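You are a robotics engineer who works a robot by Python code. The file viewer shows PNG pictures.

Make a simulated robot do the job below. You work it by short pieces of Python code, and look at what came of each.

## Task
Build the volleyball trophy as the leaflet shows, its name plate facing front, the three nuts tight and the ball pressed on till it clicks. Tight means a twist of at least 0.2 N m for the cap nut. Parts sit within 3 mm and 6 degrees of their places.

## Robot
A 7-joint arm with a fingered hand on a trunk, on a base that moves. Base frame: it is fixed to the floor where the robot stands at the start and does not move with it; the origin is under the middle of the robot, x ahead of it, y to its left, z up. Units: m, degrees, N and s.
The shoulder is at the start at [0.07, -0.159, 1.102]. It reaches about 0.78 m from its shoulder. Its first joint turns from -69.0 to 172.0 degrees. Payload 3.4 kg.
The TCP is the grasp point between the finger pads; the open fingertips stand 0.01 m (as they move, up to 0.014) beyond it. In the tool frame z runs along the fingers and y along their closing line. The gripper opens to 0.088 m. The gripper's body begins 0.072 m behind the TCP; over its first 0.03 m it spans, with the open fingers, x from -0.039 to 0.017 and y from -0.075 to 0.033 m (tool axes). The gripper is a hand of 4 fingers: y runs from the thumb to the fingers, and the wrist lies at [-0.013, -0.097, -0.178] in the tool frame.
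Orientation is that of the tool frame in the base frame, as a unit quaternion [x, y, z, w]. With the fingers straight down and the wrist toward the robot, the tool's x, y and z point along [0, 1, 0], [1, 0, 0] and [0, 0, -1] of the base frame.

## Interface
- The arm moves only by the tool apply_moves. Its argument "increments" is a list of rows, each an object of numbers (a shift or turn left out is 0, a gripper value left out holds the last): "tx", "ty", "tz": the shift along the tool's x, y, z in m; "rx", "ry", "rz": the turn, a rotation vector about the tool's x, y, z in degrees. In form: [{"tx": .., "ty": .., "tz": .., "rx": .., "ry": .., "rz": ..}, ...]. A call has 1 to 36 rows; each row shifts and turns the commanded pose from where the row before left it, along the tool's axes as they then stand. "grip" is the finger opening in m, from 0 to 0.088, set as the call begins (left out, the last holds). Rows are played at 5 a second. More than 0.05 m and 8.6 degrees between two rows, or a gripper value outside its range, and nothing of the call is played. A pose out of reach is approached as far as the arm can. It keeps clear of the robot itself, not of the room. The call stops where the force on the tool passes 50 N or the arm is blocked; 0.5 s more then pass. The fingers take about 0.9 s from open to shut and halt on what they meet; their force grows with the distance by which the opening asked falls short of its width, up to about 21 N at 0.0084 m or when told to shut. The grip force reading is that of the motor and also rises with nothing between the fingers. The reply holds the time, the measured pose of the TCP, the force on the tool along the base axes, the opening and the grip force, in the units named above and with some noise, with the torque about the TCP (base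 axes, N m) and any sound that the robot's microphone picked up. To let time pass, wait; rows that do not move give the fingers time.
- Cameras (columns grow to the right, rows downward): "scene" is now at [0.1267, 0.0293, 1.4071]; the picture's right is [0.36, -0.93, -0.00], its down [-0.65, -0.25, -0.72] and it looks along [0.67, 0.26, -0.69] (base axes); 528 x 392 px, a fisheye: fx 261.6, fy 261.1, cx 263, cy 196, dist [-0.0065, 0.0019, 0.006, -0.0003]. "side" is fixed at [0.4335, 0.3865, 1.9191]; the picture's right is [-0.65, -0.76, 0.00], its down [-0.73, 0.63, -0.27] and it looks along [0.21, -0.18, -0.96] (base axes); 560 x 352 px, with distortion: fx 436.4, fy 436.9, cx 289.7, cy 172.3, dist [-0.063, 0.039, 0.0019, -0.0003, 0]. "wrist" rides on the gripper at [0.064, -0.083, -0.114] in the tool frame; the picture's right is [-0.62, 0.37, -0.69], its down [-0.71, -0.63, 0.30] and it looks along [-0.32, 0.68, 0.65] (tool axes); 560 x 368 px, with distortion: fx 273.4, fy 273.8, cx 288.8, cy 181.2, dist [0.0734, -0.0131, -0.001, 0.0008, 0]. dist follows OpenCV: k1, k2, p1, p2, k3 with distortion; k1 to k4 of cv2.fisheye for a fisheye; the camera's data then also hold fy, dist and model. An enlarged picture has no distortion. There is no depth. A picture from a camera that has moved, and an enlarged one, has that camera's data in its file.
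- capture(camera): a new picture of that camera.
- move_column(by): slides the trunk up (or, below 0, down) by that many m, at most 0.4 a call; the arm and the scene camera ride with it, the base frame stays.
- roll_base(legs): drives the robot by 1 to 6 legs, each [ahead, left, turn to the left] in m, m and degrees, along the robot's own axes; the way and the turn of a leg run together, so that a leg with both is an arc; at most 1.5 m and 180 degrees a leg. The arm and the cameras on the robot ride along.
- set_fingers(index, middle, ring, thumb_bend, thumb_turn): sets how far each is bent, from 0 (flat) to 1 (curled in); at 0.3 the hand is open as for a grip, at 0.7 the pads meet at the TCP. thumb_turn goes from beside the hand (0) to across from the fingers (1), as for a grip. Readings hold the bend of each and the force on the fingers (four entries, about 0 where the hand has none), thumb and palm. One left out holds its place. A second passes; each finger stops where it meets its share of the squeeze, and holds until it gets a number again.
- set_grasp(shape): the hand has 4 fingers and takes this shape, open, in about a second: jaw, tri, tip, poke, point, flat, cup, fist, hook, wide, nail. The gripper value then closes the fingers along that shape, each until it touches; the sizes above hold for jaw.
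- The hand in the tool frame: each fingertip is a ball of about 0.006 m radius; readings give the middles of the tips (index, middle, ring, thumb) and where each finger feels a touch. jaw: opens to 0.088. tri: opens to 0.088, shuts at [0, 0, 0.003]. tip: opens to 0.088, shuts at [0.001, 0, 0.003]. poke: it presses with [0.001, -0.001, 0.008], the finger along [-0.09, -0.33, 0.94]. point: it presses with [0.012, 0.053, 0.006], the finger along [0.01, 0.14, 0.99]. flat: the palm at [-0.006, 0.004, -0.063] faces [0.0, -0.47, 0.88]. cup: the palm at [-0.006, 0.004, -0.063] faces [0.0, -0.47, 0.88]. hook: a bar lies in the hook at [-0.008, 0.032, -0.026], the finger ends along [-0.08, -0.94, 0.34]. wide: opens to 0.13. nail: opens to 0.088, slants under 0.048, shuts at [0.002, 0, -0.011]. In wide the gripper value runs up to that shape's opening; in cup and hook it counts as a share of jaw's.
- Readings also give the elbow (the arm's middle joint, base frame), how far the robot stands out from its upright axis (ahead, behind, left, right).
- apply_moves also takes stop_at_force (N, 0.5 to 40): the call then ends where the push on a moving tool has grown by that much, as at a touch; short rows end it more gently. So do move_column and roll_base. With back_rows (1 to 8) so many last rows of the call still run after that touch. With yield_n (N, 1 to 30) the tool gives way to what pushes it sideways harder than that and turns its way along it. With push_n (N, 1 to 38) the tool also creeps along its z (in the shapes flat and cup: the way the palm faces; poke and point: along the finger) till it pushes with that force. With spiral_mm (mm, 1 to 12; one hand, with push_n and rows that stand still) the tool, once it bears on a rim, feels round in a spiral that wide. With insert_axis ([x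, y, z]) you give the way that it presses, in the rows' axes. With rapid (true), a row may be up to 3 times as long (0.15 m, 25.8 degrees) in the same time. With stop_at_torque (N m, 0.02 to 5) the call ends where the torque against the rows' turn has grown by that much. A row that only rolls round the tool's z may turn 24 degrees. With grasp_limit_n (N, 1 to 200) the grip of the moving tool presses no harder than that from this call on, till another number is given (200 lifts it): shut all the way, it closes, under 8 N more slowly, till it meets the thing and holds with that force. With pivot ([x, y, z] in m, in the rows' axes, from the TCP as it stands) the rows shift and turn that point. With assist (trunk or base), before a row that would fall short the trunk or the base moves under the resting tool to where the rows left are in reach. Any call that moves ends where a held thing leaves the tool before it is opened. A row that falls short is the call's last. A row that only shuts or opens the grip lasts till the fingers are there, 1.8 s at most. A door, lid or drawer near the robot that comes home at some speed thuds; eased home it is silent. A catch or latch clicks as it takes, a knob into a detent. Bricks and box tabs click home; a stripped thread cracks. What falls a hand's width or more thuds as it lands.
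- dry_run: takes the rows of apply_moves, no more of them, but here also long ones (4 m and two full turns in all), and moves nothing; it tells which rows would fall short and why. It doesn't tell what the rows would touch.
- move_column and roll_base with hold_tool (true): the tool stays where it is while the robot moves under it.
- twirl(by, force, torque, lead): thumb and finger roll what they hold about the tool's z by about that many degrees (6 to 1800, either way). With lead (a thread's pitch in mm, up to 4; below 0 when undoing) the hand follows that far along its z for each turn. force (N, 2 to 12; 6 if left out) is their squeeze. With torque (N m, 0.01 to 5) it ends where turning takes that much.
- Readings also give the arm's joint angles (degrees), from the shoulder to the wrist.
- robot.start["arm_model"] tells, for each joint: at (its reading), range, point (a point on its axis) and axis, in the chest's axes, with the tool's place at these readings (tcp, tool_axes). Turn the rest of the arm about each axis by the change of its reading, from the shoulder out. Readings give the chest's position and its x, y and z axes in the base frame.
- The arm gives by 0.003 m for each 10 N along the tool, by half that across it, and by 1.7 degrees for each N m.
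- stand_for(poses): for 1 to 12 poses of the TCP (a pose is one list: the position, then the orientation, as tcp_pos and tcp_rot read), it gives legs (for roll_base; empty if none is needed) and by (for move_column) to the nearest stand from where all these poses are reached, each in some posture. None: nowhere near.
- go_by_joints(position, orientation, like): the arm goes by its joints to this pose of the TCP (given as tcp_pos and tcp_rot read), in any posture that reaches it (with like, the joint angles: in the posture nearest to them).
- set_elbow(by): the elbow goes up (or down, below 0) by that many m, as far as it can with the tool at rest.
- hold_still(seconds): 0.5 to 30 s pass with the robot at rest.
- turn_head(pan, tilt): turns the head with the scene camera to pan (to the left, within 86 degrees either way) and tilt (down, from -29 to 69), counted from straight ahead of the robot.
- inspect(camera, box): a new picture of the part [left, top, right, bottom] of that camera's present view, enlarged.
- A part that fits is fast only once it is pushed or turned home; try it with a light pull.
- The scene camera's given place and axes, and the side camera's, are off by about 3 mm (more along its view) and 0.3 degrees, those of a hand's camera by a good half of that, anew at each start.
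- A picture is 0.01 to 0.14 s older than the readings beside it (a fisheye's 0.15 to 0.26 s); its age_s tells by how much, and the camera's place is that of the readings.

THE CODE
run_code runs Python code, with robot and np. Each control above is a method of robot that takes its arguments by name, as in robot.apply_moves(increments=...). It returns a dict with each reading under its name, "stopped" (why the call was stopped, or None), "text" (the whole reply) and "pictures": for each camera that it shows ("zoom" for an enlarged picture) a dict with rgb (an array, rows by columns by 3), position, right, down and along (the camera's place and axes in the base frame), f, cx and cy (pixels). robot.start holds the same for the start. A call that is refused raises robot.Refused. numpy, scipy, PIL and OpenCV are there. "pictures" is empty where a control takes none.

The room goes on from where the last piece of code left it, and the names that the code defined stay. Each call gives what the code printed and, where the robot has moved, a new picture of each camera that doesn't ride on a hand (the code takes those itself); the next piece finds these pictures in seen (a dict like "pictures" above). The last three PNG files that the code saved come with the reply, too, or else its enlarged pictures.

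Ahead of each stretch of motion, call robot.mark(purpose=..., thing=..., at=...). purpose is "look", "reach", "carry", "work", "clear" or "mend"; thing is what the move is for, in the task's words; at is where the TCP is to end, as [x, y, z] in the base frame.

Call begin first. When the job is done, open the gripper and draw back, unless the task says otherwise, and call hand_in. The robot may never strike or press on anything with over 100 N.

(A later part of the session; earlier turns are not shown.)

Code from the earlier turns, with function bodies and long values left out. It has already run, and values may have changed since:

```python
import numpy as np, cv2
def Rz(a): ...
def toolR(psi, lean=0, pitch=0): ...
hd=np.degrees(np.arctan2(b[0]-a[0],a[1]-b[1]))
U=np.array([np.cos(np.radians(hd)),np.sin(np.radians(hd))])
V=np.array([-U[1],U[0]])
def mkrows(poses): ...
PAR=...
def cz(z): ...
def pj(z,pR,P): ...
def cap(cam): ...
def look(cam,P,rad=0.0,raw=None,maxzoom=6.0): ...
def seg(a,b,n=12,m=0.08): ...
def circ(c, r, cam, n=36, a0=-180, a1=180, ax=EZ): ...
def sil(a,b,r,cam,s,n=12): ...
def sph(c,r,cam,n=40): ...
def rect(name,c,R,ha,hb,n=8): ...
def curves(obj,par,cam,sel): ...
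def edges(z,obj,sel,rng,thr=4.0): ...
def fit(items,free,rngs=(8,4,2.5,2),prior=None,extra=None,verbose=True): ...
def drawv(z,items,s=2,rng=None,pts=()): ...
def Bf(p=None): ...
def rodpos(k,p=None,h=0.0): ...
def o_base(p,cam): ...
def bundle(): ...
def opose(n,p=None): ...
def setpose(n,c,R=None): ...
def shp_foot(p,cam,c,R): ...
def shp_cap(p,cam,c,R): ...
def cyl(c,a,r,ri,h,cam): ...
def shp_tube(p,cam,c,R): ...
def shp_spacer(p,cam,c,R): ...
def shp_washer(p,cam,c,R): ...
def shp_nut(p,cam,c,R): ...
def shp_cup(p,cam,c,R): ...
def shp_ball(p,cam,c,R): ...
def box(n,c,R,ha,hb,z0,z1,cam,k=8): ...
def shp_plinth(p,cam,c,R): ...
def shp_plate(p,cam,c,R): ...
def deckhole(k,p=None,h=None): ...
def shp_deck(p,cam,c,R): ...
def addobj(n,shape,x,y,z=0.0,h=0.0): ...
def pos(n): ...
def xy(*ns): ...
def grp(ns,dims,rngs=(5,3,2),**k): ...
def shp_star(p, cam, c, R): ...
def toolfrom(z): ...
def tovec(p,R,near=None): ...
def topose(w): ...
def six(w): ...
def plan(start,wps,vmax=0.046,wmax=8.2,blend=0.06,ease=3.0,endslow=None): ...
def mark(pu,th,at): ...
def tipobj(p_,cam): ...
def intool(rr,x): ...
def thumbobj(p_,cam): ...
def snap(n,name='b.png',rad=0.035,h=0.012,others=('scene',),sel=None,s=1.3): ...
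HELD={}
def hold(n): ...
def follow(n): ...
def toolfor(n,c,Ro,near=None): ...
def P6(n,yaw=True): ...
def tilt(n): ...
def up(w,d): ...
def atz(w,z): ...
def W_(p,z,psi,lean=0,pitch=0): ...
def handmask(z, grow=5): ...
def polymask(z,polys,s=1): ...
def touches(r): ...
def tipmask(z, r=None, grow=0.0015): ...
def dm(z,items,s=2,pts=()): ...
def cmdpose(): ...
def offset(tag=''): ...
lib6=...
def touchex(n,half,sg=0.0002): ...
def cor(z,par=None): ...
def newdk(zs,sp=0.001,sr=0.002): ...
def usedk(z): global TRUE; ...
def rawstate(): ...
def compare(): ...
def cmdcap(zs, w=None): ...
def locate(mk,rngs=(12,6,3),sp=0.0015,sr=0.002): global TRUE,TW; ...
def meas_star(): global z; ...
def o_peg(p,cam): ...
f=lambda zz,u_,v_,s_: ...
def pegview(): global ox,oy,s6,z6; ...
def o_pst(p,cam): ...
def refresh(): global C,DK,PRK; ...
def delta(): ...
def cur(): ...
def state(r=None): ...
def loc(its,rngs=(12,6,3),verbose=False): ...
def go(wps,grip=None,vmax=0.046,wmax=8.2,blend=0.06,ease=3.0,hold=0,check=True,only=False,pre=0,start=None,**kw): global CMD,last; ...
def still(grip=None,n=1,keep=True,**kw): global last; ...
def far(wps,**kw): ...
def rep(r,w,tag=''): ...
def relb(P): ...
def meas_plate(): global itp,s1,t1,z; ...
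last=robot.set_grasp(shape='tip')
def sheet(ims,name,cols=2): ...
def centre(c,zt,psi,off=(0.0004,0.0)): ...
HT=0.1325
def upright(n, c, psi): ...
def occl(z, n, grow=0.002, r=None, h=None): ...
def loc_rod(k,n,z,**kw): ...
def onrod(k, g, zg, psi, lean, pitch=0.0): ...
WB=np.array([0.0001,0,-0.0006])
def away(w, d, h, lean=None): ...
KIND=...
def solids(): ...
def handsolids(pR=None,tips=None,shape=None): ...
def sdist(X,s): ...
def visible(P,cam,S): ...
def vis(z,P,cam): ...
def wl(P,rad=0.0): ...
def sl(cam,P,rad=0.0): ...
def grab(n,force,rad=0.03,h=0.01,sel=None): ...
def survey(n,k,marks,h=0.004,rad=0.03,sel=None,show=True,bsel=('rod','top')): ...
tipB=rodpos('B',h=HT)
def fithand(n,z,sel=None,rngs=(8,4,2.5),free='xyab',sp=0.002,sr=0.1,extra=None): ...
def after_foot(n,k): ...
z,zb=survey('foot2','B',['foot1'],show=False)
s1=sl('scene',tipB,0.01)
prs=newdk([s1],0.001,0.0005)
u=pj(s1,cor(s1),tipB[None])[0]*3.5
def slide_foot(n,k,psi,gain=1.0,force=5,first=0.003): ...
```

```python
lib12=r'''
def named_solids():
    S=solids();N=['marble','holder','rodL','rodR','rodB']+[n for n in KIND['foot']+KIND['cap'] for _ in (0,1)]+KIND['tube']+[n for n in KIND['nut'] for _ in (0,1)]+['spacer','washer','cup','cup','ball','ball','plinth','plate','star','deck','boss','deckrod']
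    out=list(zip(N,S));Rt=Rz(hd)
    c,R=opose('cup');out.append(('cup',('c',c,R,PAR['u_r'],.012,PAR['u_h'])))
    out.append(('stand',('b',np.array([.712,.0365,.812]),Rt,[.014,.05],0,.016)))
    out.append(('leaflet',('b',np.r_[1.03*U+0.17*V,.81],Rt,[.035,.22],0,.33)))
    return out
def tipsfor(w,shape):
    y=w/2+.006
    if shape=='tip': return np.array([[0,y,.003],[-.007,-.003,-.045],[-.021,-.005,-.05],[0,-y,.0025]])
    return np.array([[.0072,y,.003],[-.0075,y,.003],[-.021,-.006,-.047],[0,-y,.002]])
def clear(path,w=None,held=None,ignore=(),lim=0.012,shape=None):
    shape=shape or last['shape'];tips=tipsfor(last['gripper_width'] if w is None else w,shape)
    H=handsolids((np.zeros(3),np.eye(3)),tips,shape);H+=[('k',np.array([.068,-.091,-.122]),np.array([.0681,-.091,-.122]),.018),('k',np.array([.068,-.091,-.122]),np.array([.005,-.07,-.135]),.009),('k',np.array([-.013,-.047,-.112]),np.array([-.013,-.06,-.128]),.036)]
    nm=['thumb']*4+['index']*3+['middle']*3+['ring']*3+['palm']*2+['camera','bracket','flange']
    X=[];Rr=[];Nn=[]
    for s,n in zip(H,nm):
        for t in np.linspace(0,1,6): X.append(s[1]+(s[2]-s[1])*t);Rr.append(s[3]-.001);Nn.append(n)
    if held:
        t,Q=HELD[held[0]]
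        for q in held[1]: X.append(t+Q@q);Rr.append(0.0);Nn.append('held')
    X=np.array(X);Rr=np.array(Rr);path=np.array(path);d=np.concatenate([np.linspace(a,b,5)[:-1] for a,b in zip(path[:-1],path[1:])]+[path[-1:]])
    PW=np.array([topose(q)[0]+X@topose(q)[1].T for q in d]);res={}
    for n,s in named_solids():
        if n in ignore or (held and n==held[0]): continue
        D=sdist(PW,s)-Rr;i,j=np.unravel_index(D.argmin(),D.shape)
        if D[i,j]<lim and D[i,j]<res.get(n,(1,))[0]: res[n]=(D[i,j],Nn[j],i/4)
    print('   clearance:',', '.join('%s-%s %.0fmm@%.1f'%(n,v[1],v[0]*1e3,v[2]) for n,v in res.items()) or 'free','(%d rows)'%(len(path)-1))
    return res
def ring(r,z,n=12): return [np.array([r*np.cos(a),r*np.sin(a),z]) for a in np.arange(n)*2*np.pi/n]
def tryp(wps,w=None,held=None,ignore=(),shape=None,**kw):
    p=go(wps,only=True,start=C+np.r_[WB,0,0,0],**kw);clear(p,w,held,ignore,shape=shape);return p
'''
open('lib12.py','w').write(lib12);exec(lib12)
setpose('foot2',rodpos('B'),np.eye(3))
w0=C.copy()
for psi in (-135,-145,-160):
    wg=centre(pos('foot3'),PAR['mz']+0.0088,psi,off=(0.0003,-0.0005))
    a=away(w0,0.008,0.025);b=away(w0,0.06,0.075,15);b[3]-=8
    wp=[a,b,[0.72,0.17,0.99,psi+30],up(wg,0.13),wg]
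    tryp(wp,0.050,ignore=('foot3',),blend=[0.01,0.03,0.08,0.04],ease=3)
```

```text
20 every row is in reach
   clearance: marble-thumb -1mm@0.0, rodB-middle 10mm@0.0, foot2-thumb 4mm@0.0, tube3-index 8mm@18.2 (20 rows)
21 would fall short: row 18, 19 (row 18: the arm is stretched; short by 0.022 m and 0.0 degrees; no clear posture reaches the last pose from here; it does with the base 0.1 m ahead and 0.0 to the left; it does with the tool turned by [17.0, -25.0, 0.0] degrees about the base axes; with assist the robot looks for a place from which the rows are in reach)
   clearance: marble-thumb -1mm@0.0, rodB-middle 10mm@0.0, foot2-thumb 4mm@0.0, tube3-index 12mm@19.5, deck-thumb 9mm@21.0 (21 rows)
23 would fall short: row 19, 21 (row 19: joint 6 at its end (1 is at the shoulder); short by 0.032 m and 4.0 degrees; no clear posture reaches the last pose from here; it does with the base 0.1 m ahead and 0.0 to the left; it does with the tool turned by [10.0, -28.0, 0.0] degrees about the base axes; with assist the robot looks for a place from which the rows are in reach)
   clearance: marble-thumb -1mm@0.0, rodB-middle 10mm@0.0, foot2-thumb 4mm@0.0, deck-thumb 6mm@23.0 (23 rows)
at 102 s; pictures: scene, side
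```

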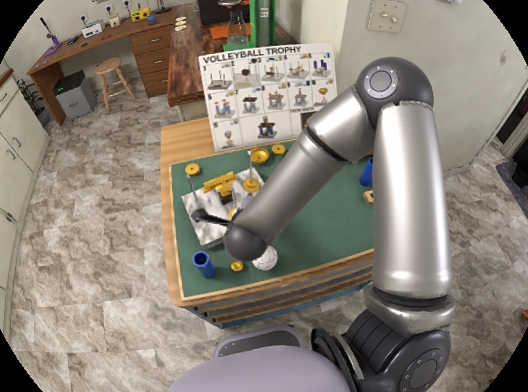

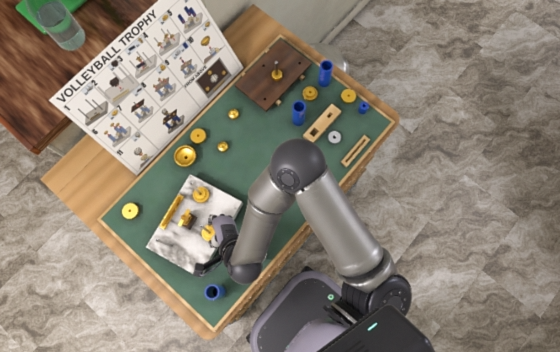

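```python
psi=-134;wg=centre(pos('foot3'),PAR['mz']+0.0090,psi,off=(0.0003,-0.0005))
wp=[a,b,[0.72,0.17,0.99,psi+30],up(wg,0.12),up(wg,0.018)]
mark('clear','foot',b);mark('reach','foot',wg)
r=far(wp,grip=0.050,pre=1,hold=3,blend=[0.01,0.03,0.08,0.04],ease=3.5)
z=wl(pos('foot3')+[0,0,.01],0.03);zb=wl([pos('foot3'),pos('capR'),pos('tube3')],0.03)
its=[(z,'foot3',None)]+[(zb,n,None) for n in ('capR','tube3','spacer')];loc(its,verbose=True)
r=go([wg],vmax=0.008,ease=1.5,hold=2,check=False)
z=wl(pos('foot3')+[0,0,.01],0.03);zb=wl([pos('foot3'),pos('capR'),pos('tube3')],0.03)
its=[(z,'foot3',None)]+[(zb,n,None) for n in ('capR','tube3','spacer')];loc(its);print(np.round(toolR(psi).T@(state()-wg)[:3]*1e3,2))
sheet([drawv(z,its,1),drawv(zb,its,1)],'a.png')
```

```text
24 rows t=107.7 cmd [ 0.8007 -0.0007  0.8396] [-134.    0.    0.] F [-0.1, 0.2, -0.6] T [-0.01, -0.03, -0.01] w 0.0513 gf 0.0 q [94, 35, 25, 27, 119, 91, -54] ['mean force: [0.54, 0.23, -0.22]']
wrist/foot3:92,0.19 wrist/capR:18,0.32 wrist/tube3:41,0.42 wrist/spacer:0,-1.00
e36_0=0.0022(0.04) e36_1=0.0008(0.02) e36_2=-0.0014(0.06) e36_3=-0.0009(0.43) e36_4=0.0005(0.50) e36_5=-0.0015(0.52)
   true-cmd mm [ 2.2   0.76 -1.44] deg [-0.05  0.03 -0.09]
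6 rows t=108.9 cmd [ 0.7986 -0.0016  0.8226] [-133.9   -0.     0.1] F [-0.1, 0.2, 0.3] T [0.01, -0.02, 0.0] w 0.0513 gf 0.1 q [93, 35, 26, 28, 119, 89, -52] ['mean force: [0.11, 0.23, 0.13]']
   true-cmd mm [ 0.44  1.01 -0.62] deg [-0.07  0.04 -0.15]
[-1.31  1.15 -0.8 ]
at 109 s; pictures: scene, side, a.png
```

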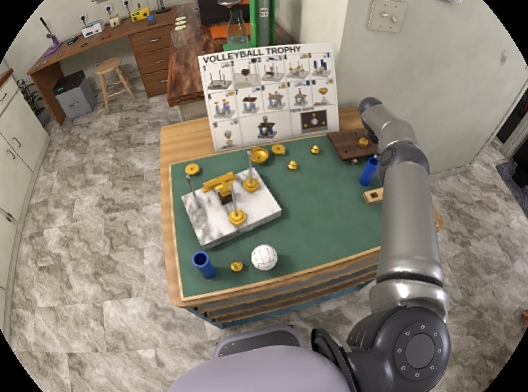

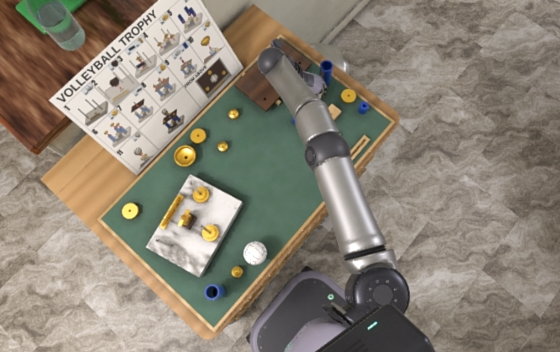

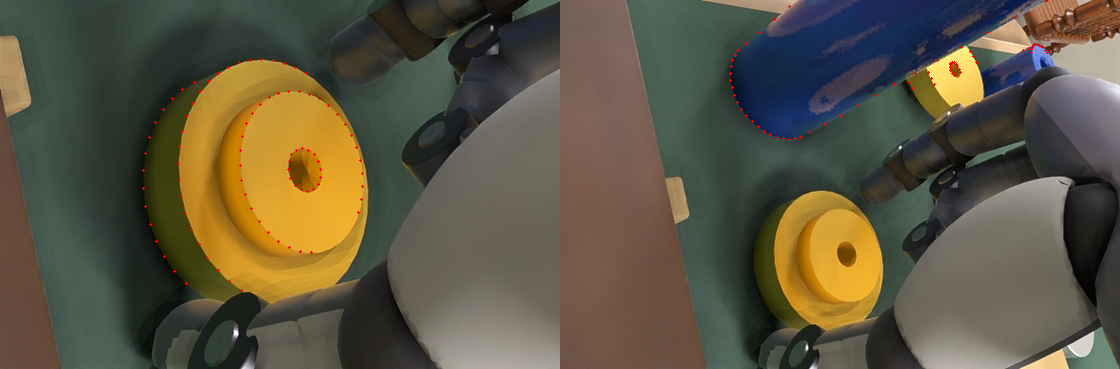

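```python
lib6=lib6.replace("def plan(start,wps,vmax=0.046,wmax=8.2,blend=0.06,ease=3.0,endslow=None):","def plan(start,wps,vmax=0.046,wmax=8.2,blend=0.06,ease=3.0,endslow=None):")
lib13=r'''
def plan(start,wps,vmax=0.046,wmax=8.2,blend=0.06,ease=3.0,endslow=None):
    W=[six(start)]+[six(w) for w in wps];bl=list(blend) if np.ndim(blend) else [blend]*len(W)
    pts=[W[0]]
    def L(a,b): return max(np.linalg.norm((b-a)[:3]),np.linalg.norm((b-a)[3:])*0.002,1e-9)
    def line(a,b): pts.extend(a+(b-a)*t for t in np.linspace(0,1,80)[1:])
    for i in range(1,len(W)-1):
        a=W[i]+(W[i-1]-W[i])*min(.5 if i>1 else .9,bl[i-1]/L(W[i-1],W[i]));b=W[i]+(W[i+1]-W[i])*min(.5 if i<len(W)-2 else .9,bl[i-1]/L(W[i],W[i+1]))
        line(pts[-1],a);pts.extend((1-t)**2*a+2*t*(1-t)*W[i]+t*t*b for t in np.linspace(0,1,40)[1:])
    line(pts[-1],W[-1]);pts=np.array(pts);d=np.diff(pts,axis=0);dl=np.linalg.norm(d[:,:3],axis=1)
    v=np.full(len(dl),vmax)
    if SLOW[0]: v=np.minimum(v,SLOW[0]+0.55*(dl[::-1].cumsum()[::-1]))
    ds=np.maximum(dl/v,np.linalg.norm(d[:,3:],axis=1)/wmax)+1e-9;s=np.r_[0,np.cumsum(ds)];S=s[-1]
    if SLOW[0] and ease:
        T=S+ease/2;n=int(np.ceil(T));t=np.arange(n+1)*T/n;u=np.where(t<ease,.5*t*t/ease,t-ease/2)
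    else:
        e=min(ease,np.sqrt(S*ease)) if ease else 0;T=S+(e if S>=ease else 0) if (S>=ease or not ease) else 2*e
        n=max(1,int(np.ceil(T-1e-6)));t=np.arange(n+1)*T/n
        if ease: a=1/ease;vv=a*e;u=np.where(t<e,.5*a*t*t,np.where(t>T-e,S-.5*a*(T-t)**2,.5*a*e*e+vv*(t-e)))
        else: u=t
    return np.array([np.interp(u,s,pts[:,k]) for k in range(6)]).T
SLOW=[0]
def far(wps,slow=0.0015,**kw):
    SLOW[0]=slow
    try: return go(wps,start=C+np.r_[WB,0,0,0],**kw)
    finally: SLOW[0]=0
def tryp(wps,w=None,held=None,ignore=(),shape=None,**kw):
    p=far(wps,only=True,**kw);clear(p,w,held,ignore,shape=shape);return p
def grab(n,force,rad=0.03,h=0.01,sel=None,to=None,rows=6):
    if to is None: r=still(grip=0,grasp_limit_n=force)
    else:
        e=delta();r=go([to],grip=0,grasp_limit_n=force,ease=0,hold=rows,check=False)
        for i in range(6): PAR[DK+str(i)]=float(e[i])
    z=wl(pos(n)+[0,0,h],rad);fithand(n,z,sel,rngs=(14,8,4,2.5));hold(n);print('   ',last['fingertips'],touches(last),last['finger forces']);return z
'''
open('lib13.py','w').write(lib13);exec(lib13)
WB=np.array([0.0005,0.00035,-0.0006])
z=grab('foot3',6,to=wg,rows=7);drawv(z,[(z,'foot3',None)],1).save('a.png')
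```

```text
8 rows t=111.0 cmd [ 0.8002 -0.0016  0.8216] [-133.8   -0.     0.1] F [0.1, 0.4, 0.4] T [0.01, 0.0, -0.01] w 0.0326 gf 5.9 q [92, 35, 26, 26, 120, 90, -54] ['mean force: [-0.04, -0.1, 0.16]']
   foot3 moved mm [1.17 1.26 0.  ] tilt [-0.28 -0.2 ] in tool mm [ 0.41 -2.2   8.8 ] pts 75 res 0.19
    [[-0.0001, 0.0197, 0.0029], [-0.0068, -0.0023, -0.048], [-0.0213, -0.0048, -0.0532], [0.0001, -0.0244, 0.0028]] [[0.0012, 0.0165, 0.0036], None, None, [-0.0011, -0.0213, 0.0026]] [5.7, 0.1, 0.0, 0.0, 5.7, 0.0]
at 111 s; pictures: scene, side, a.png
```

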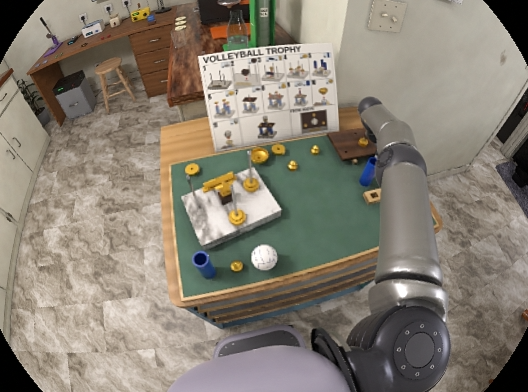

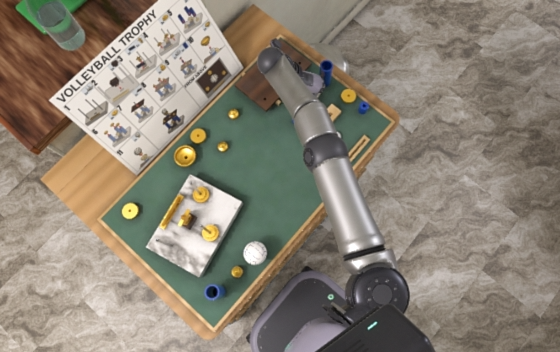

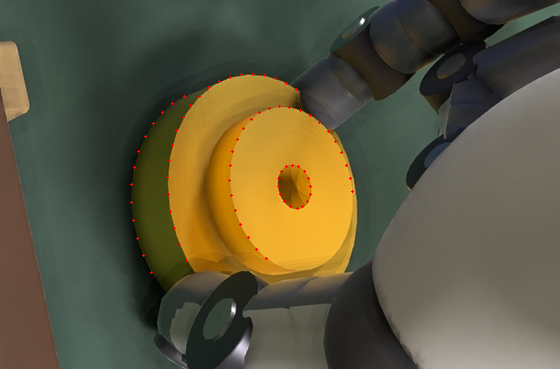

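```python
tipL=rodpos('L',h=HT);wt=upright('foot3',tipL,-100);w0=state()
wp=[up(w0,0.115),atz(w0+[-0.04,0.12,0,10,0,0],1.02),up(wt,0.035),up(wt,0.005)];kw=dict(blend=[0.03,0.08,0.025],vmax=0.042,ease=5)
p_=tryp(wp,held=('foot3',ring(.02,0)+ring(.02,.01)),**kw)
G=wt.copy();G[4]=27;G[2]=0.854;clear(np.array([up(G,.09),G]),ignore=('foot3','marble'));G2=up(G,.09);G2[4]=31
print(robot.dry_run(increments=mkrows([topose(w) for w in [C]+list(p_[4::4])+[p_[-1],G2,G]]))['text'][:200])
mark('carry','foot',W_(tipL,PAR['bz']+.009,-100))
r=far(wp,hold=2,**kw)
if not r['stopped']:
    z,zb=survey('foot3','L',['foot2']);print(relb(pos('foot3')-tipL))
```

```text
24 every row is in reach
   clearance: tube3-index 7mm@0.0 (24 rows)
   clearance: rodL-middle 9mm@0.0, star-index 7mm@0.8 (1 rows)
every row is in reach
fingertips at the last pose, as now bent (base frame): [[0.705, 0.512, 0.851], [0.68, 0.54, 0.894], [0.665, 0.544, 0.892], [0.712, 0.556, 0.851]]
26 rows t=117.0 cmd [0.7062 0.5315 0.9911] [-100.    -0.3    0. ] F [-0.3, -0.3, -0.1] T [0.03, -0.01, 0.01] w 0.0319 gf 6.1 q [122, -13, 48, 58, 132, 108, -21] ['mean force: [0.08, -0.22, -0.42]']
   true-cmd mm [-0.01  0.4  -0.51] deg [ 0.05  0.06 -0.14]
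wrist/base:62,0.32 wrist/base:34,0.40 wrist/foot2:56,0.18
e39_0=0.0001(0.09) e39_1=0.0003(0.09) e39_2=-0.0004(0.14) e39_3=0.0013(0.52) e39_4=0.0014(0.53) e39_5=-0.0026(0.40)
   true-cmd mm [ 0.06  0.32 -0.44] deg [ 0.07  0.08 -0.15]
   foot3 moved mm [ 0.59 -0.55  0.  ] tilt [ 1.48 -0.37] in tool mm [ 1.08 -1.77  8.8 ] pts 76 res 0.30
[-0.08 -0.61  5.37]
at 117 s; pictures: scene, side, a.png
```

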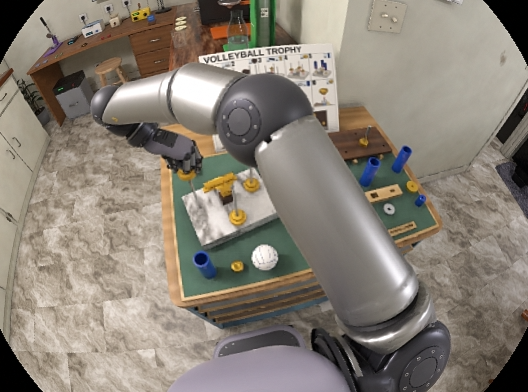

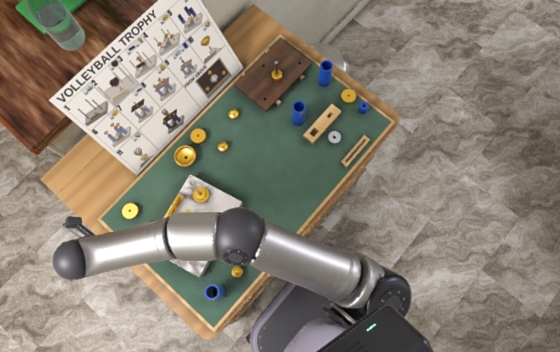

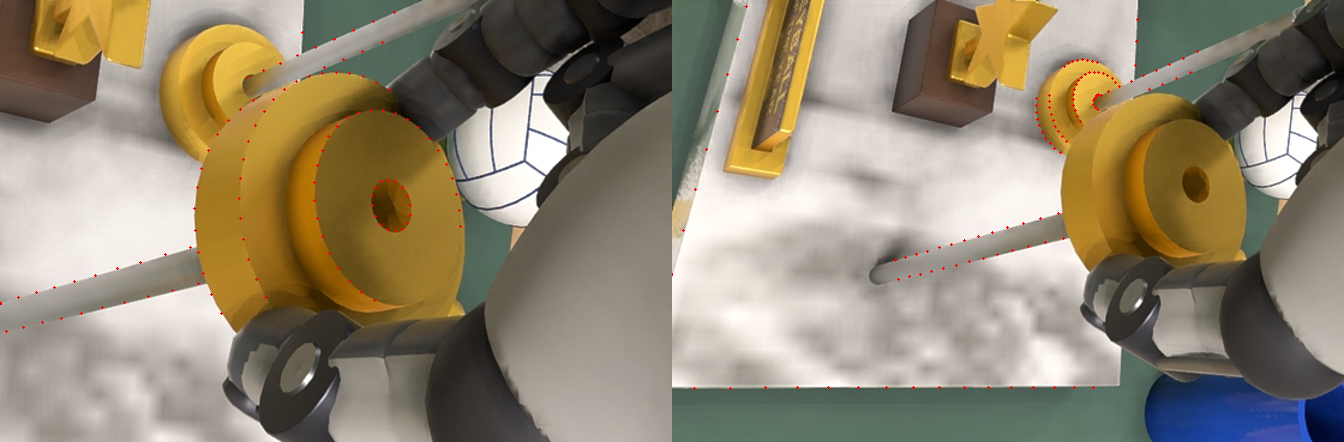

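```python
PAR[DK+'0']+=0.00025;follow('foot3')
r=slide_foot('foot3','L',-100,gain=0.9,force=4);after_foot('foot3','L')
```

```text
30 rows t=118.5 cmd [0.7059 0.5323 0.9753] [-99.9  -0.4  -1.5] F [0.1, 0.0, 0.6] T [0.0, 0.01, 0.02] w 0.0317 gf 5.8 q [120, -14, 48, 58, 131, 108, -21] ["stopped in row 5: the force on the tool changed by as much as was asked; the commanded pose now lies on the row's line, as far along as the tool got"]
   foot3 moved mm [0.35 1.28 0.49] tilt [0.03 0.87] in tool mm [ 0.98 -3.03  7.93] pts 76 res 0.18
[  0.8    1.06 122.71]
at 119 s; pictures: scene, side, a.png
```

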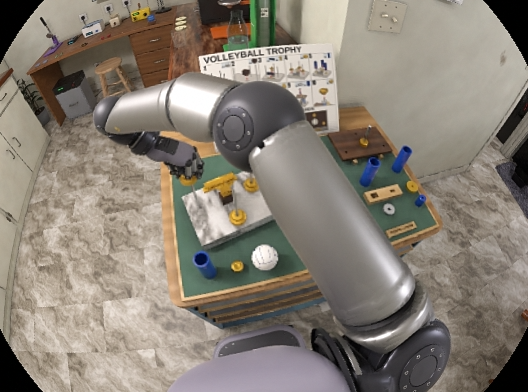

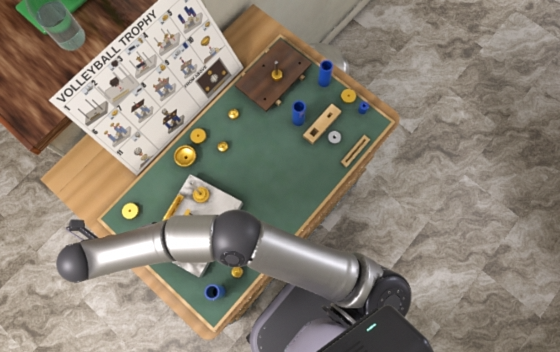

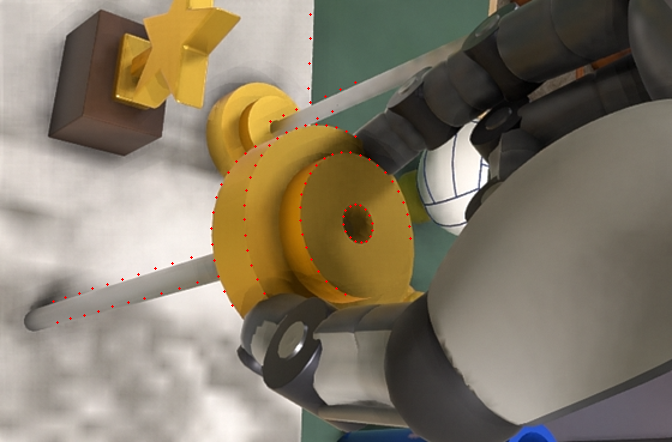

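```python
hold('foot3');z,zb=survey('foot3','L',['foot2'],show=False);print(relb(pos('foot3')-tipL))
PAR['foot3z']=PAR['bz']+HT-0.0100-PAR['mz'];fithand('foot3',z);hold('foot3');print(relb(pos('foot3')+opose('foot3')[1][:,2]*0.01-tipL),last['fingertips'],touches(last))
s1=sl('scene',tipL,0.01);prs=newdk([s1],0.001,0.0005)
fit([(s1,'base',['rod','top'])],list(prs),rngs=(4,2.5),prior=prs);s1.pop('hand')
u=pj(s1,cor(s1),tipL[None])[0]*3.5
sheet([drawv(z,[(z,'foot3',None),(z,'base',['rod','top'])],1.3),drawv(s1,[(s1,'foot3',None),(s1,'base',['rod'])],3.5).crop((int(u[0]-300),int(u[1]-240),int(u[0]+300),int(u[1]+240)))],'a.png',3)
```

```text
true-cmd mm [ 0.94 -0.15 -1.68] deg [-0.03 -0.04  0.01]
wrist/base:54,0.29 wrist/base:26,0.40 wrist/foot2:40,0.08
e40_0=0.0010(0.08) e40_1=-0.0001(0.08) e40_2=-0.0015(0.15) e40_3=-0.0001(0.54) e40_4=-0.0004(0.56) e40_5=0.0005(0.41)
   true-cmd mm [ 1.02 -0.06 -1.46] deg [-0.01 -0.02  0.03]
   foot3 moved mm [-0.    0.02  0.  ] tilt [0.04 0.8 ] in tool mm [ 0.97 -3.05  7.93] pts 73 res 0.26
[  1.14   0.51 -10.65]
   foot3 moved mm [0.27 0.48 0.  ] tilt [0.3  1.06] in tool mm [ 1.16 -3.55  7.27] pts 71 res 0.33
[ 1.72  0.74 -0.  ] [[0.0016, 0.0205, 0.003], [-0.0075, -0.0021, -0.0489], [-0.022, -0.0034, -0.055], [0.0, -0.0246, 0.0015]] [[0.0011, 0.0157, 0.003], None, None, [0.0006, -0.0215, 0.0023]]
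scene/base:35,0.21
e41_0=0.0001(0.29) e41_1=0.0001(0.12) e41_2=0.0001(0.39) e41_3=0.0000(0.25) e41_4=0.0000(0.25) e41_5=-0.0000(0.25)
at 119 s; pictures: a.png
```

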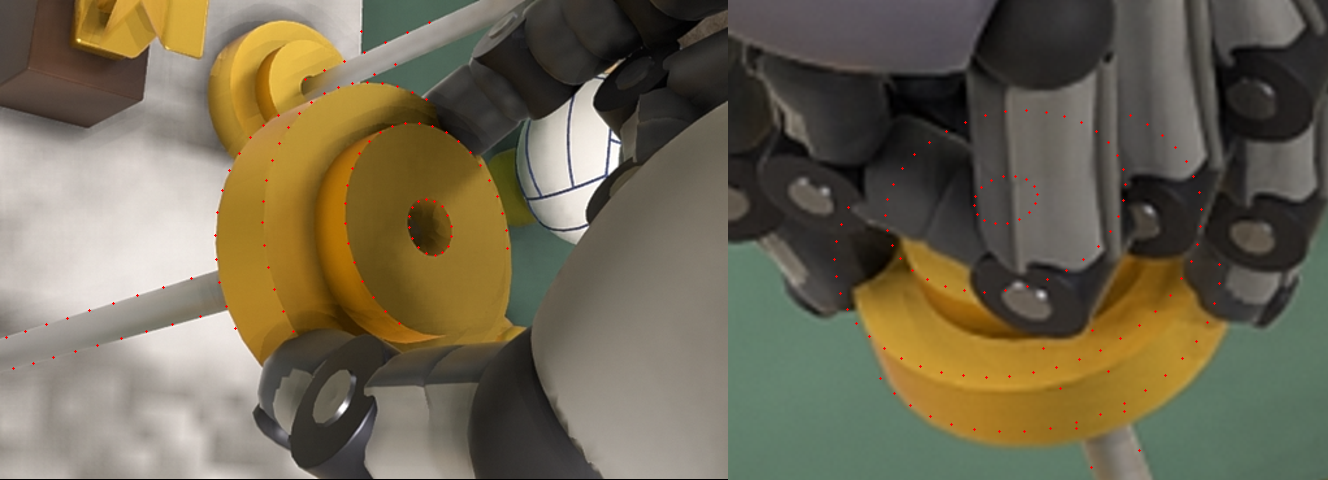

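```python
PAR['foot3z']=PAR['bz']+HT-0.0108-PAR['mz'];fithand('foot3',z);hold('foot3');print(relb(pos('foot3')-tipL))
r=slide_foot('foot3','L',-100,gain=1.0,force=4.5,first=-0.0098);after_foot('foot3','L')
```

```text
foot3 moved mm [-0.34 -0.59  0.  ] tilt [-0.03  0.75] in tool mm [ 0.93 -2.94  8.08] pts 73 res 0.25
[  1.03   0.43 -10.8 ]
27 rows t=124.3 cmd [0.703  0.5316 0.8547] [-100.    27.    -1.3] F [1.7, -0.6, 0.3] T [0.0, 0.05, -0.02] w 0.0315 gf 6.2 q [108, -17, 47, 74, 106, 94, 15] []
   foot3 moved mm [-1.11  0.46  0.59] tilt [-1.4 -4.3] in tool mm [-1.45 -3.16  8.06] pts 55 res 0.20
[-0.86  0.84  2.17]
at 124 s; pictures: scene, side, a.png
```

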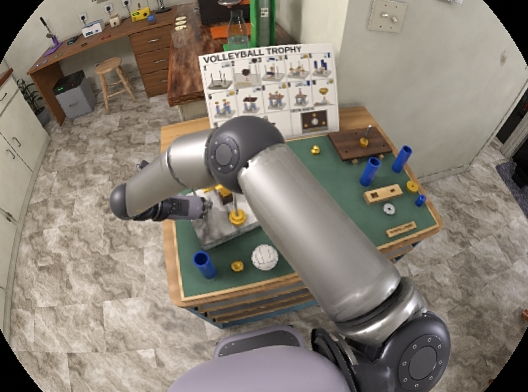

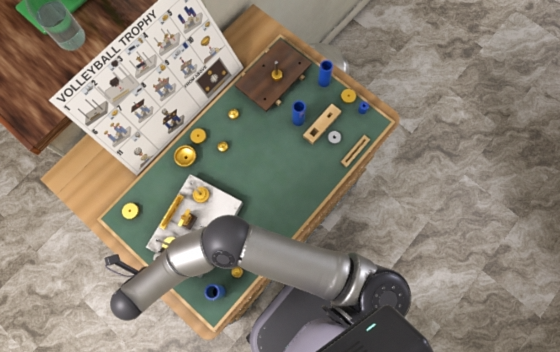

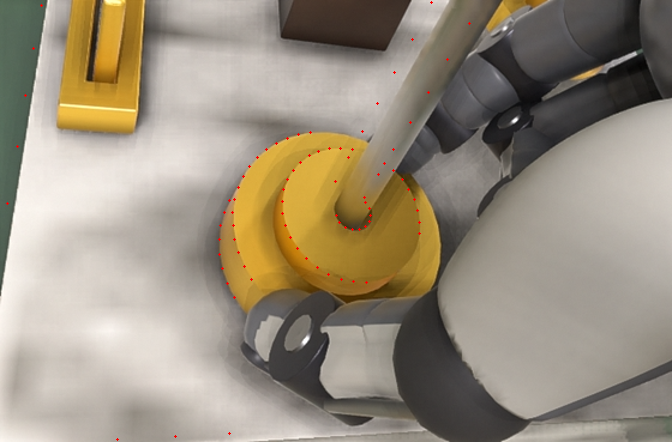

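```python
setpose('foot3',rodpos('L'),np.eye(3))
w0=C.copy();ZT=PAR['mz']+PAR['t_h']-0.010+0.003
wg=centre(pos('tubeL'),ZT,-80,off=(0,-0.001))
a=away(w0,0.008,0.025);b=away(w0,0.055,0.10,14);b[5]=0
wp=[a,b,up(wg,0.04)];kw=dict(blend=[0.01,0.04])
tryp(wp,0.05,ignore=('foot3','marble'),**kw)
mark('clear','foot',b);mark('reach','column',wg)
r=far(wp,grip=0.050,pre=1,slow=0,**kw)
last=robot.set_grasp(shape='tri');refresh()
z=wl(pos('tubeL')+[0,0,.05],0.055);loc([(z,'tubeL',None)],verbose=True)
s1=look('scene',Bf()[0],0.02)
sheet([drawv(z,[(z,'tubeL',None)],1.2),drawv(s1,[(s1,n,None) for n in KIND['foot']],1)],'a.png')
```

```text
11 every row is in reach
   clearance: star-index 6mm@0.0 (11 rows)
10 rows t=127.6 cmd [0.55   0.517  0.9356] [-80.   0.  -0.] F [-0.2, -0.1, 0.2] T [0.02, -0.02, -0.02] w 0.0489 gf 0.1 q [121, -3, 69, 106, 120, 99, 4] []
wrist/tubeL:112,0.12
e44_0=0.0005(0.05) e44_1=-0.0006(0.08) e44_2=-0.0002(0.12) e44_3=-0.0007(0.46) e44_4=-0.0003(0.44) e44_5=0.0000(0.60)
   true-cmd mm [ 0.52 -0.58 -0.2 ] deg [-0.04 -0.02  0.  ]
at 128 s; pictures: scene, side, a.png
```

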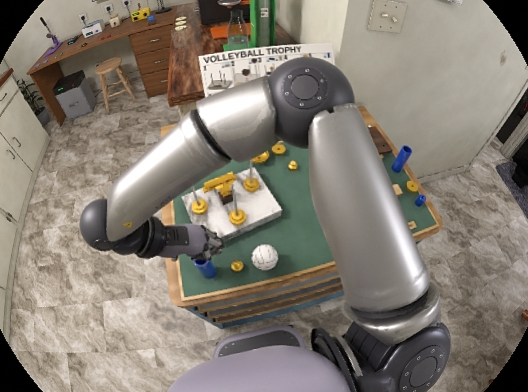

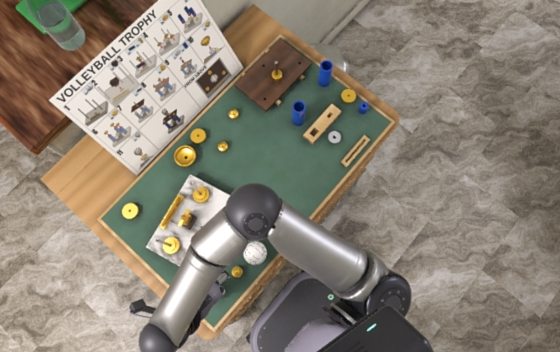

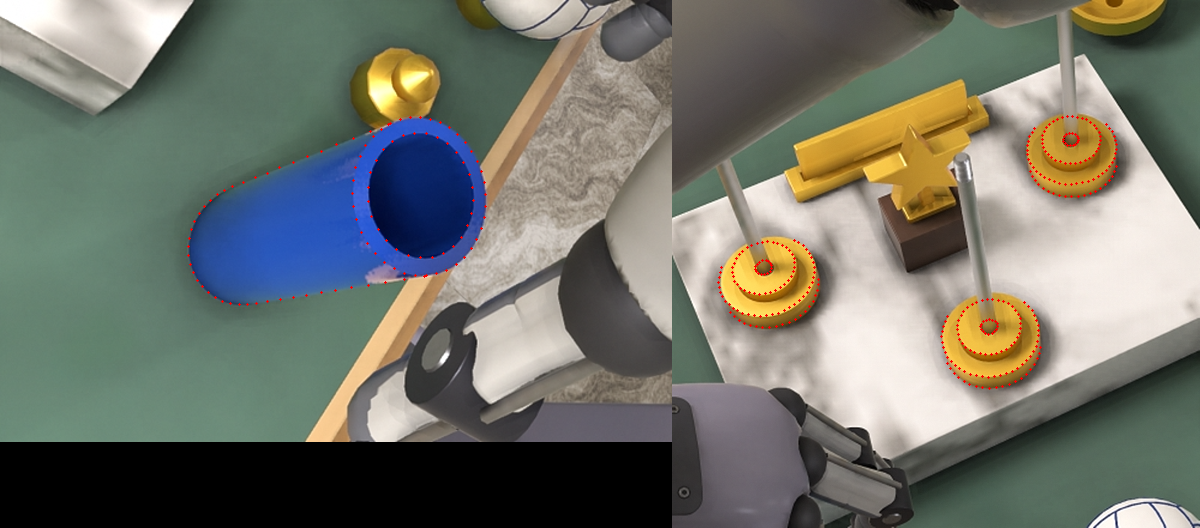

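```python
wg=centre(pos('tubeL'),ZT,-80,off=(0,-0.0002))
r=go([wg],grip=0.046,vmax=0.015,ease=2,hold=1,check=False)
z=wl(pos('tubeL')+[0,0,.05],0.05);loc([(z,'tubeL',None)]);print(np.round(toolR(-80).T@(state()-wg)[:3]*1e3,2))
z=grab('tubeL',12,rad=0.05,h=0.05);drawv(z,[(z,'tubeL',None)],1.2).save('a.png')
```

```text
6 rows t=130.2 cmd [0.5495 0.5185 0.8956] [-80.   0.   0.] F [0.4, -1.1, -0.8] T [0.03, 0.02, -0.01] w 0.048 gf 0.0 q [117, -6, 65, 105, 117, 95, 6] []
   true-cmd mm [ 0.77  0.25 -1.55] deg [-0.05 -0.02  0.  ]
[ 0.1  -0.6   0.85]
still t=132.1 cmd [0.5496 0.5185 0.8956] [-80.   0.   0.] F [0.8, -0.4, -0.3] T [-0.01, -0.03, 0.01] w 0.0254 gf 12.4 q [117, -6, 65, 105, 117, 95, 6] ['mean force: [0.01, -0.09, 0.14]']
   tubeL moved mm [-0.39  2.32  0.  ] tilt [1.23 0.26] in tool mm [-0.22 -1.99 81.87] pts 80 res 0.11
    [[0.0082, 0.018, 0.0042], [-0.0066, 0.019, 0.0038], [-0.0216, -0.0049, -0.0514], [-0.0007, -0.0206, 0.0021]] [[0.006, 0.0144, 0.0044], [-0.0059, 0.0145, 0.0027], None, [-0.0008, -0.0171, 0.0012]] [5.5, 6.7, 0.0, 0.1, 11.6, 0.0]
at 132 s; pictures: scene, side, a.png
```

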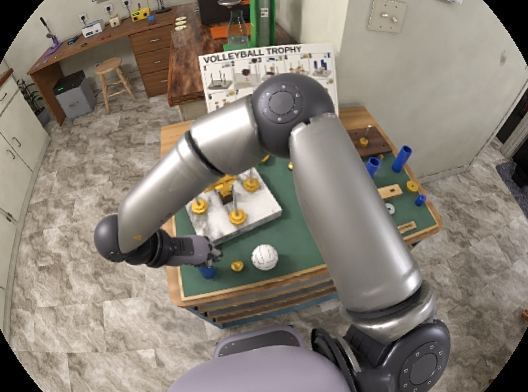

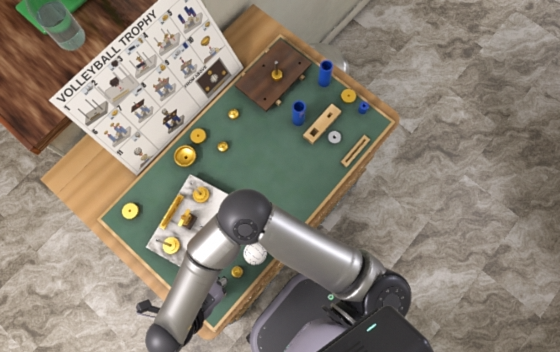

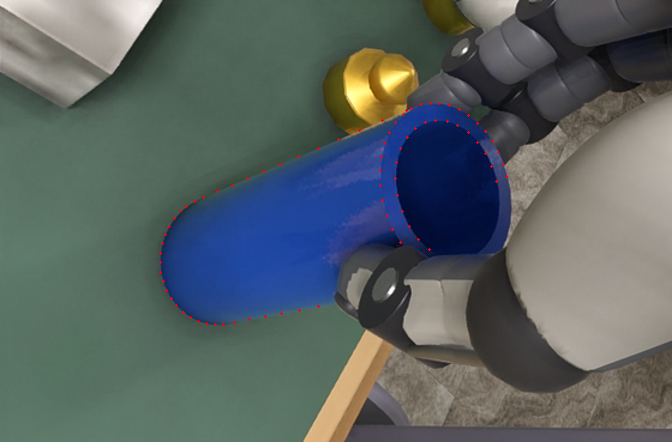

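```python
def tubehold(n): return (n,ring(.017,0)+ring(.017,.045))
def survey_tube(n,k,ft,others,show=True):
    follow(n);seat=rodpos(k,h=PAR['f_h']);z=wl(pos(n)+[0,0,.045],0.05);z2=wl(seat+[0,0,.008],0.028);zb=wl(seat+[0,0,.02],0.09)
    its=[(zb,'base',['rod','top']),(z2,ft,None)]+[(zb,m,None) for m in others]
    loc([(zb,'base',['rod','top']),(zb,ft,None)]+its[2:],rngs=(7,4));follow(n);fithand(n,z,rngs=(14,8,4));hold(n)
    loc(its,rngs=(4,2.5));follow(n);fithand(n,[z,z2],rngs=(4,2.5));hold(n)
    s1=sl('scene',seat+[0,0,.02],0.01);prs=newdk([s1],0.001,0.0005);fit([(s1,'base',['top']),(s1,ft,None)],list(prs),rngs=(4,2.5),prior=prs,verbose=False)
    c,R=opose(n);print('   wrist: offset to foot',relb(c-[*pos(ft)[:2],seat[2]]))
    if show:
        u=pj(s1,cor(s1),seat[None])[0]*3
        sheet([drawv(z2,its+[(z2,n,None)],1.2),drawv(s1,[(s1,ft,None),(s1,n,None)],3).crop((int(u[0]-220),int(u[1]-280),int(u[0]+220),int(u[1]+160)))],'a.png')
    return z,z2,s1
def fitfeet():
    v=look('scene',Bf()[0],0.02);v['hand']=True
    return v
n='tubeL';seat=rodpos('L',h=PAR['f_h']);wt=upright(n,seat,-70);w0=state();print(wt)
top=up(wt,HT-PAR['f_h']+0.018);a=atz(w0,top[2]-0.02);a[:2]+=0.25*(wt-w0)[:2]
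wp=[up(w0,0.04),a,up(top,0.012),up(wt,0.010)];kw=dict(blend=[0.03,0.05,0.022])
tryp(wp,held=tubehold(n),**kw)
```

```text
[  0.7077   0.5339   0.9357 -70.       0.0573  -1.2727]
15 every row is in reach
   clearance: rodL-thumb 8mm@10.8, foot3-held 6mm@15.0 (15 rows)
at 132 s; pictures: scene, side
```

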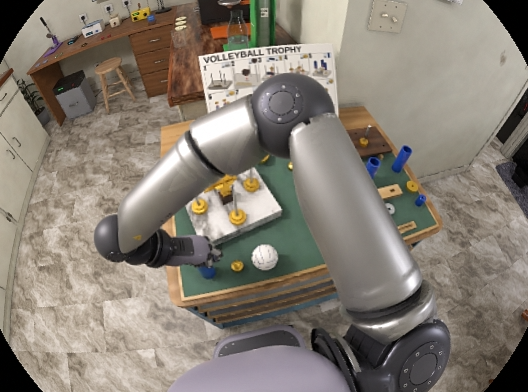

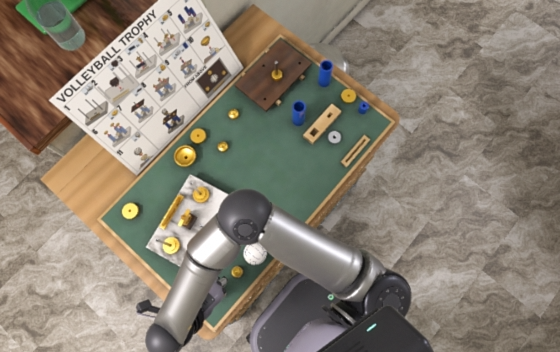

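```python
lib13=lib13.replace("    ds=np.maximum(dl/v,","    for q,vc in CAPS: v=np.minimum(v,vc+0.5*np.linalg.norm(pts[1:,:3]-np.array(q)[:3],axis=1))\n    ds=np.maximum(dl/v,")
lib13=lib13.replace("SLOW=[0]\ndef far(wps,slow=0.0015,**kw):\n    SLOW[0]=slow","SLOW=[0];CAPS=[]\ndef far(wps,slow=0.0015,caps=(),**kw):\n    SLOW[0]=slow;CAPS[:]=caps").replace("finally: SLOW[0]=0","finally: SLOW[0]=0;CAPS[:]=[]")
open('lib13.py','w').write(lib13);exec(lib13)
mark('carry','column',wt)
r=far(wp,hold=2,caps=[(top,0.006)],**kw)
z,z2,s1=survey_tube('tubeL','L','foot3',['foot2'])
```

```text
22 rows t=136.8 cmd [0.7071 0.5336 0.946 ] [-70.    0.1  -1.3] F [0.1, -0.2, -0.3] T [-0.02, -0.01, 0.0] w 0.0251 gf 12.2 q [125, -11, 48, 76, 118, 92, -35] ['mean force: [0.01, -0.16, -0.38]']
   true-cmd mm [ 0.44 -0.09 -1.21] deg [-0.02 -0.01 -0.16]
   tubeL moved mm [1.07 0.15 0.  ] tilt [-0.43 -1.06] in tool mm [ 0.84 -1.77 81.87] pts 74 res 0.13
   true-cmd mm [ 0.98  0.31 -0.86] deg [-0.02 -0.03 -0.07]
   tubeL moved mm [-0.11 -0.    0.  ] tilt [-0.41 -1.  ] in tool mm [ 0.74 -1.81 81.87] pts 75 res 0.18
   wrist: offset to foot [ 1.32 -0.42  9.5 ]
at 137 s; pictures: scene, side, a.png
```

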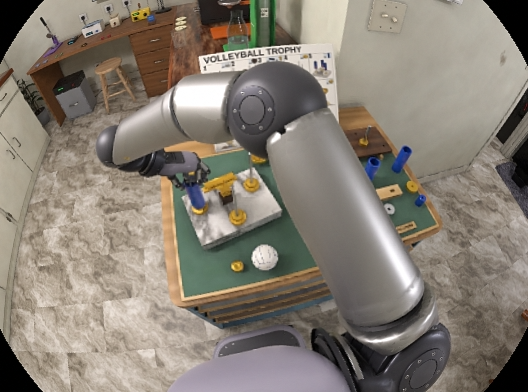

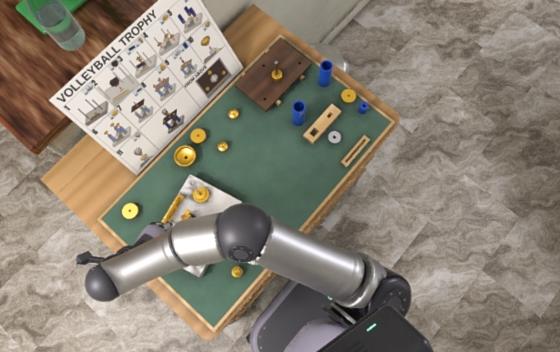

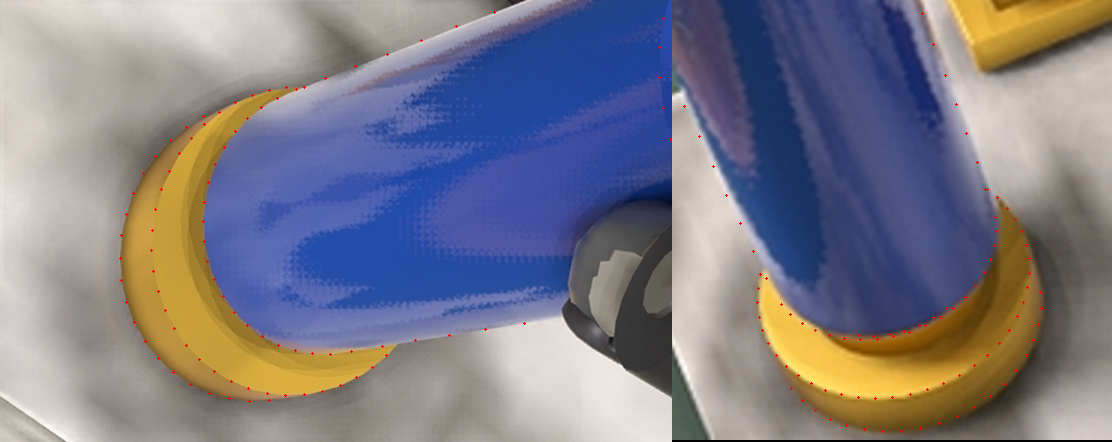

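```python
def set_tube(n,k,ft,psi,force=3.5,gap=0.0085):
    seat=np.r_[pos(ft)[:2],PAR['bz']+PAR['f_h']];wt=upright(n,seat,psi)
    r=go([up(wt,gap),up(wt,-0.0012)],vmax=0.002,ease=0,blend=0.0003,stop_at_force=force,hold=1,check=False)
    return survey_tube(n,k,ft,[])
z,z2,s1=set_tube('tubeL','L','foot3',-70)
```

```text
7 rows t=138.4 cmd [0.707  0.5329 0.9355] [-69.9  -0.7  -0.6] F [-0.2, -0.6, 1.7] T [0.01, 0.02, 0.02] w 0.0251 gf 11.9 q [124, -11, 48, 76, 118, 91, -36] []
   true-cmd mm [ 0.42 -0.68  0.03] deg [-0.07 -0.01  0.01]
   tubeL moved mm [0.31 0.13 0.  ] tilt [ 0.16 -0.21] in tool mm [ 1.08 -1.83 81.87] pts 74 res 0.15
   true-cmd mm [ 0.73 -0.46  0.14] deg [-0.05 -0.03 -0.03]
   tubeL moved mm [-0.08  0.01  0.  ] tilt [ 0.2  -0.18] in tool mm [ 1.   -1.86 81.87] pts 73 res 0.15
   wrist: offset to foot [-0.37 -0.55 -0.06]
at 138 s; pictures: scene, side, a.png
```

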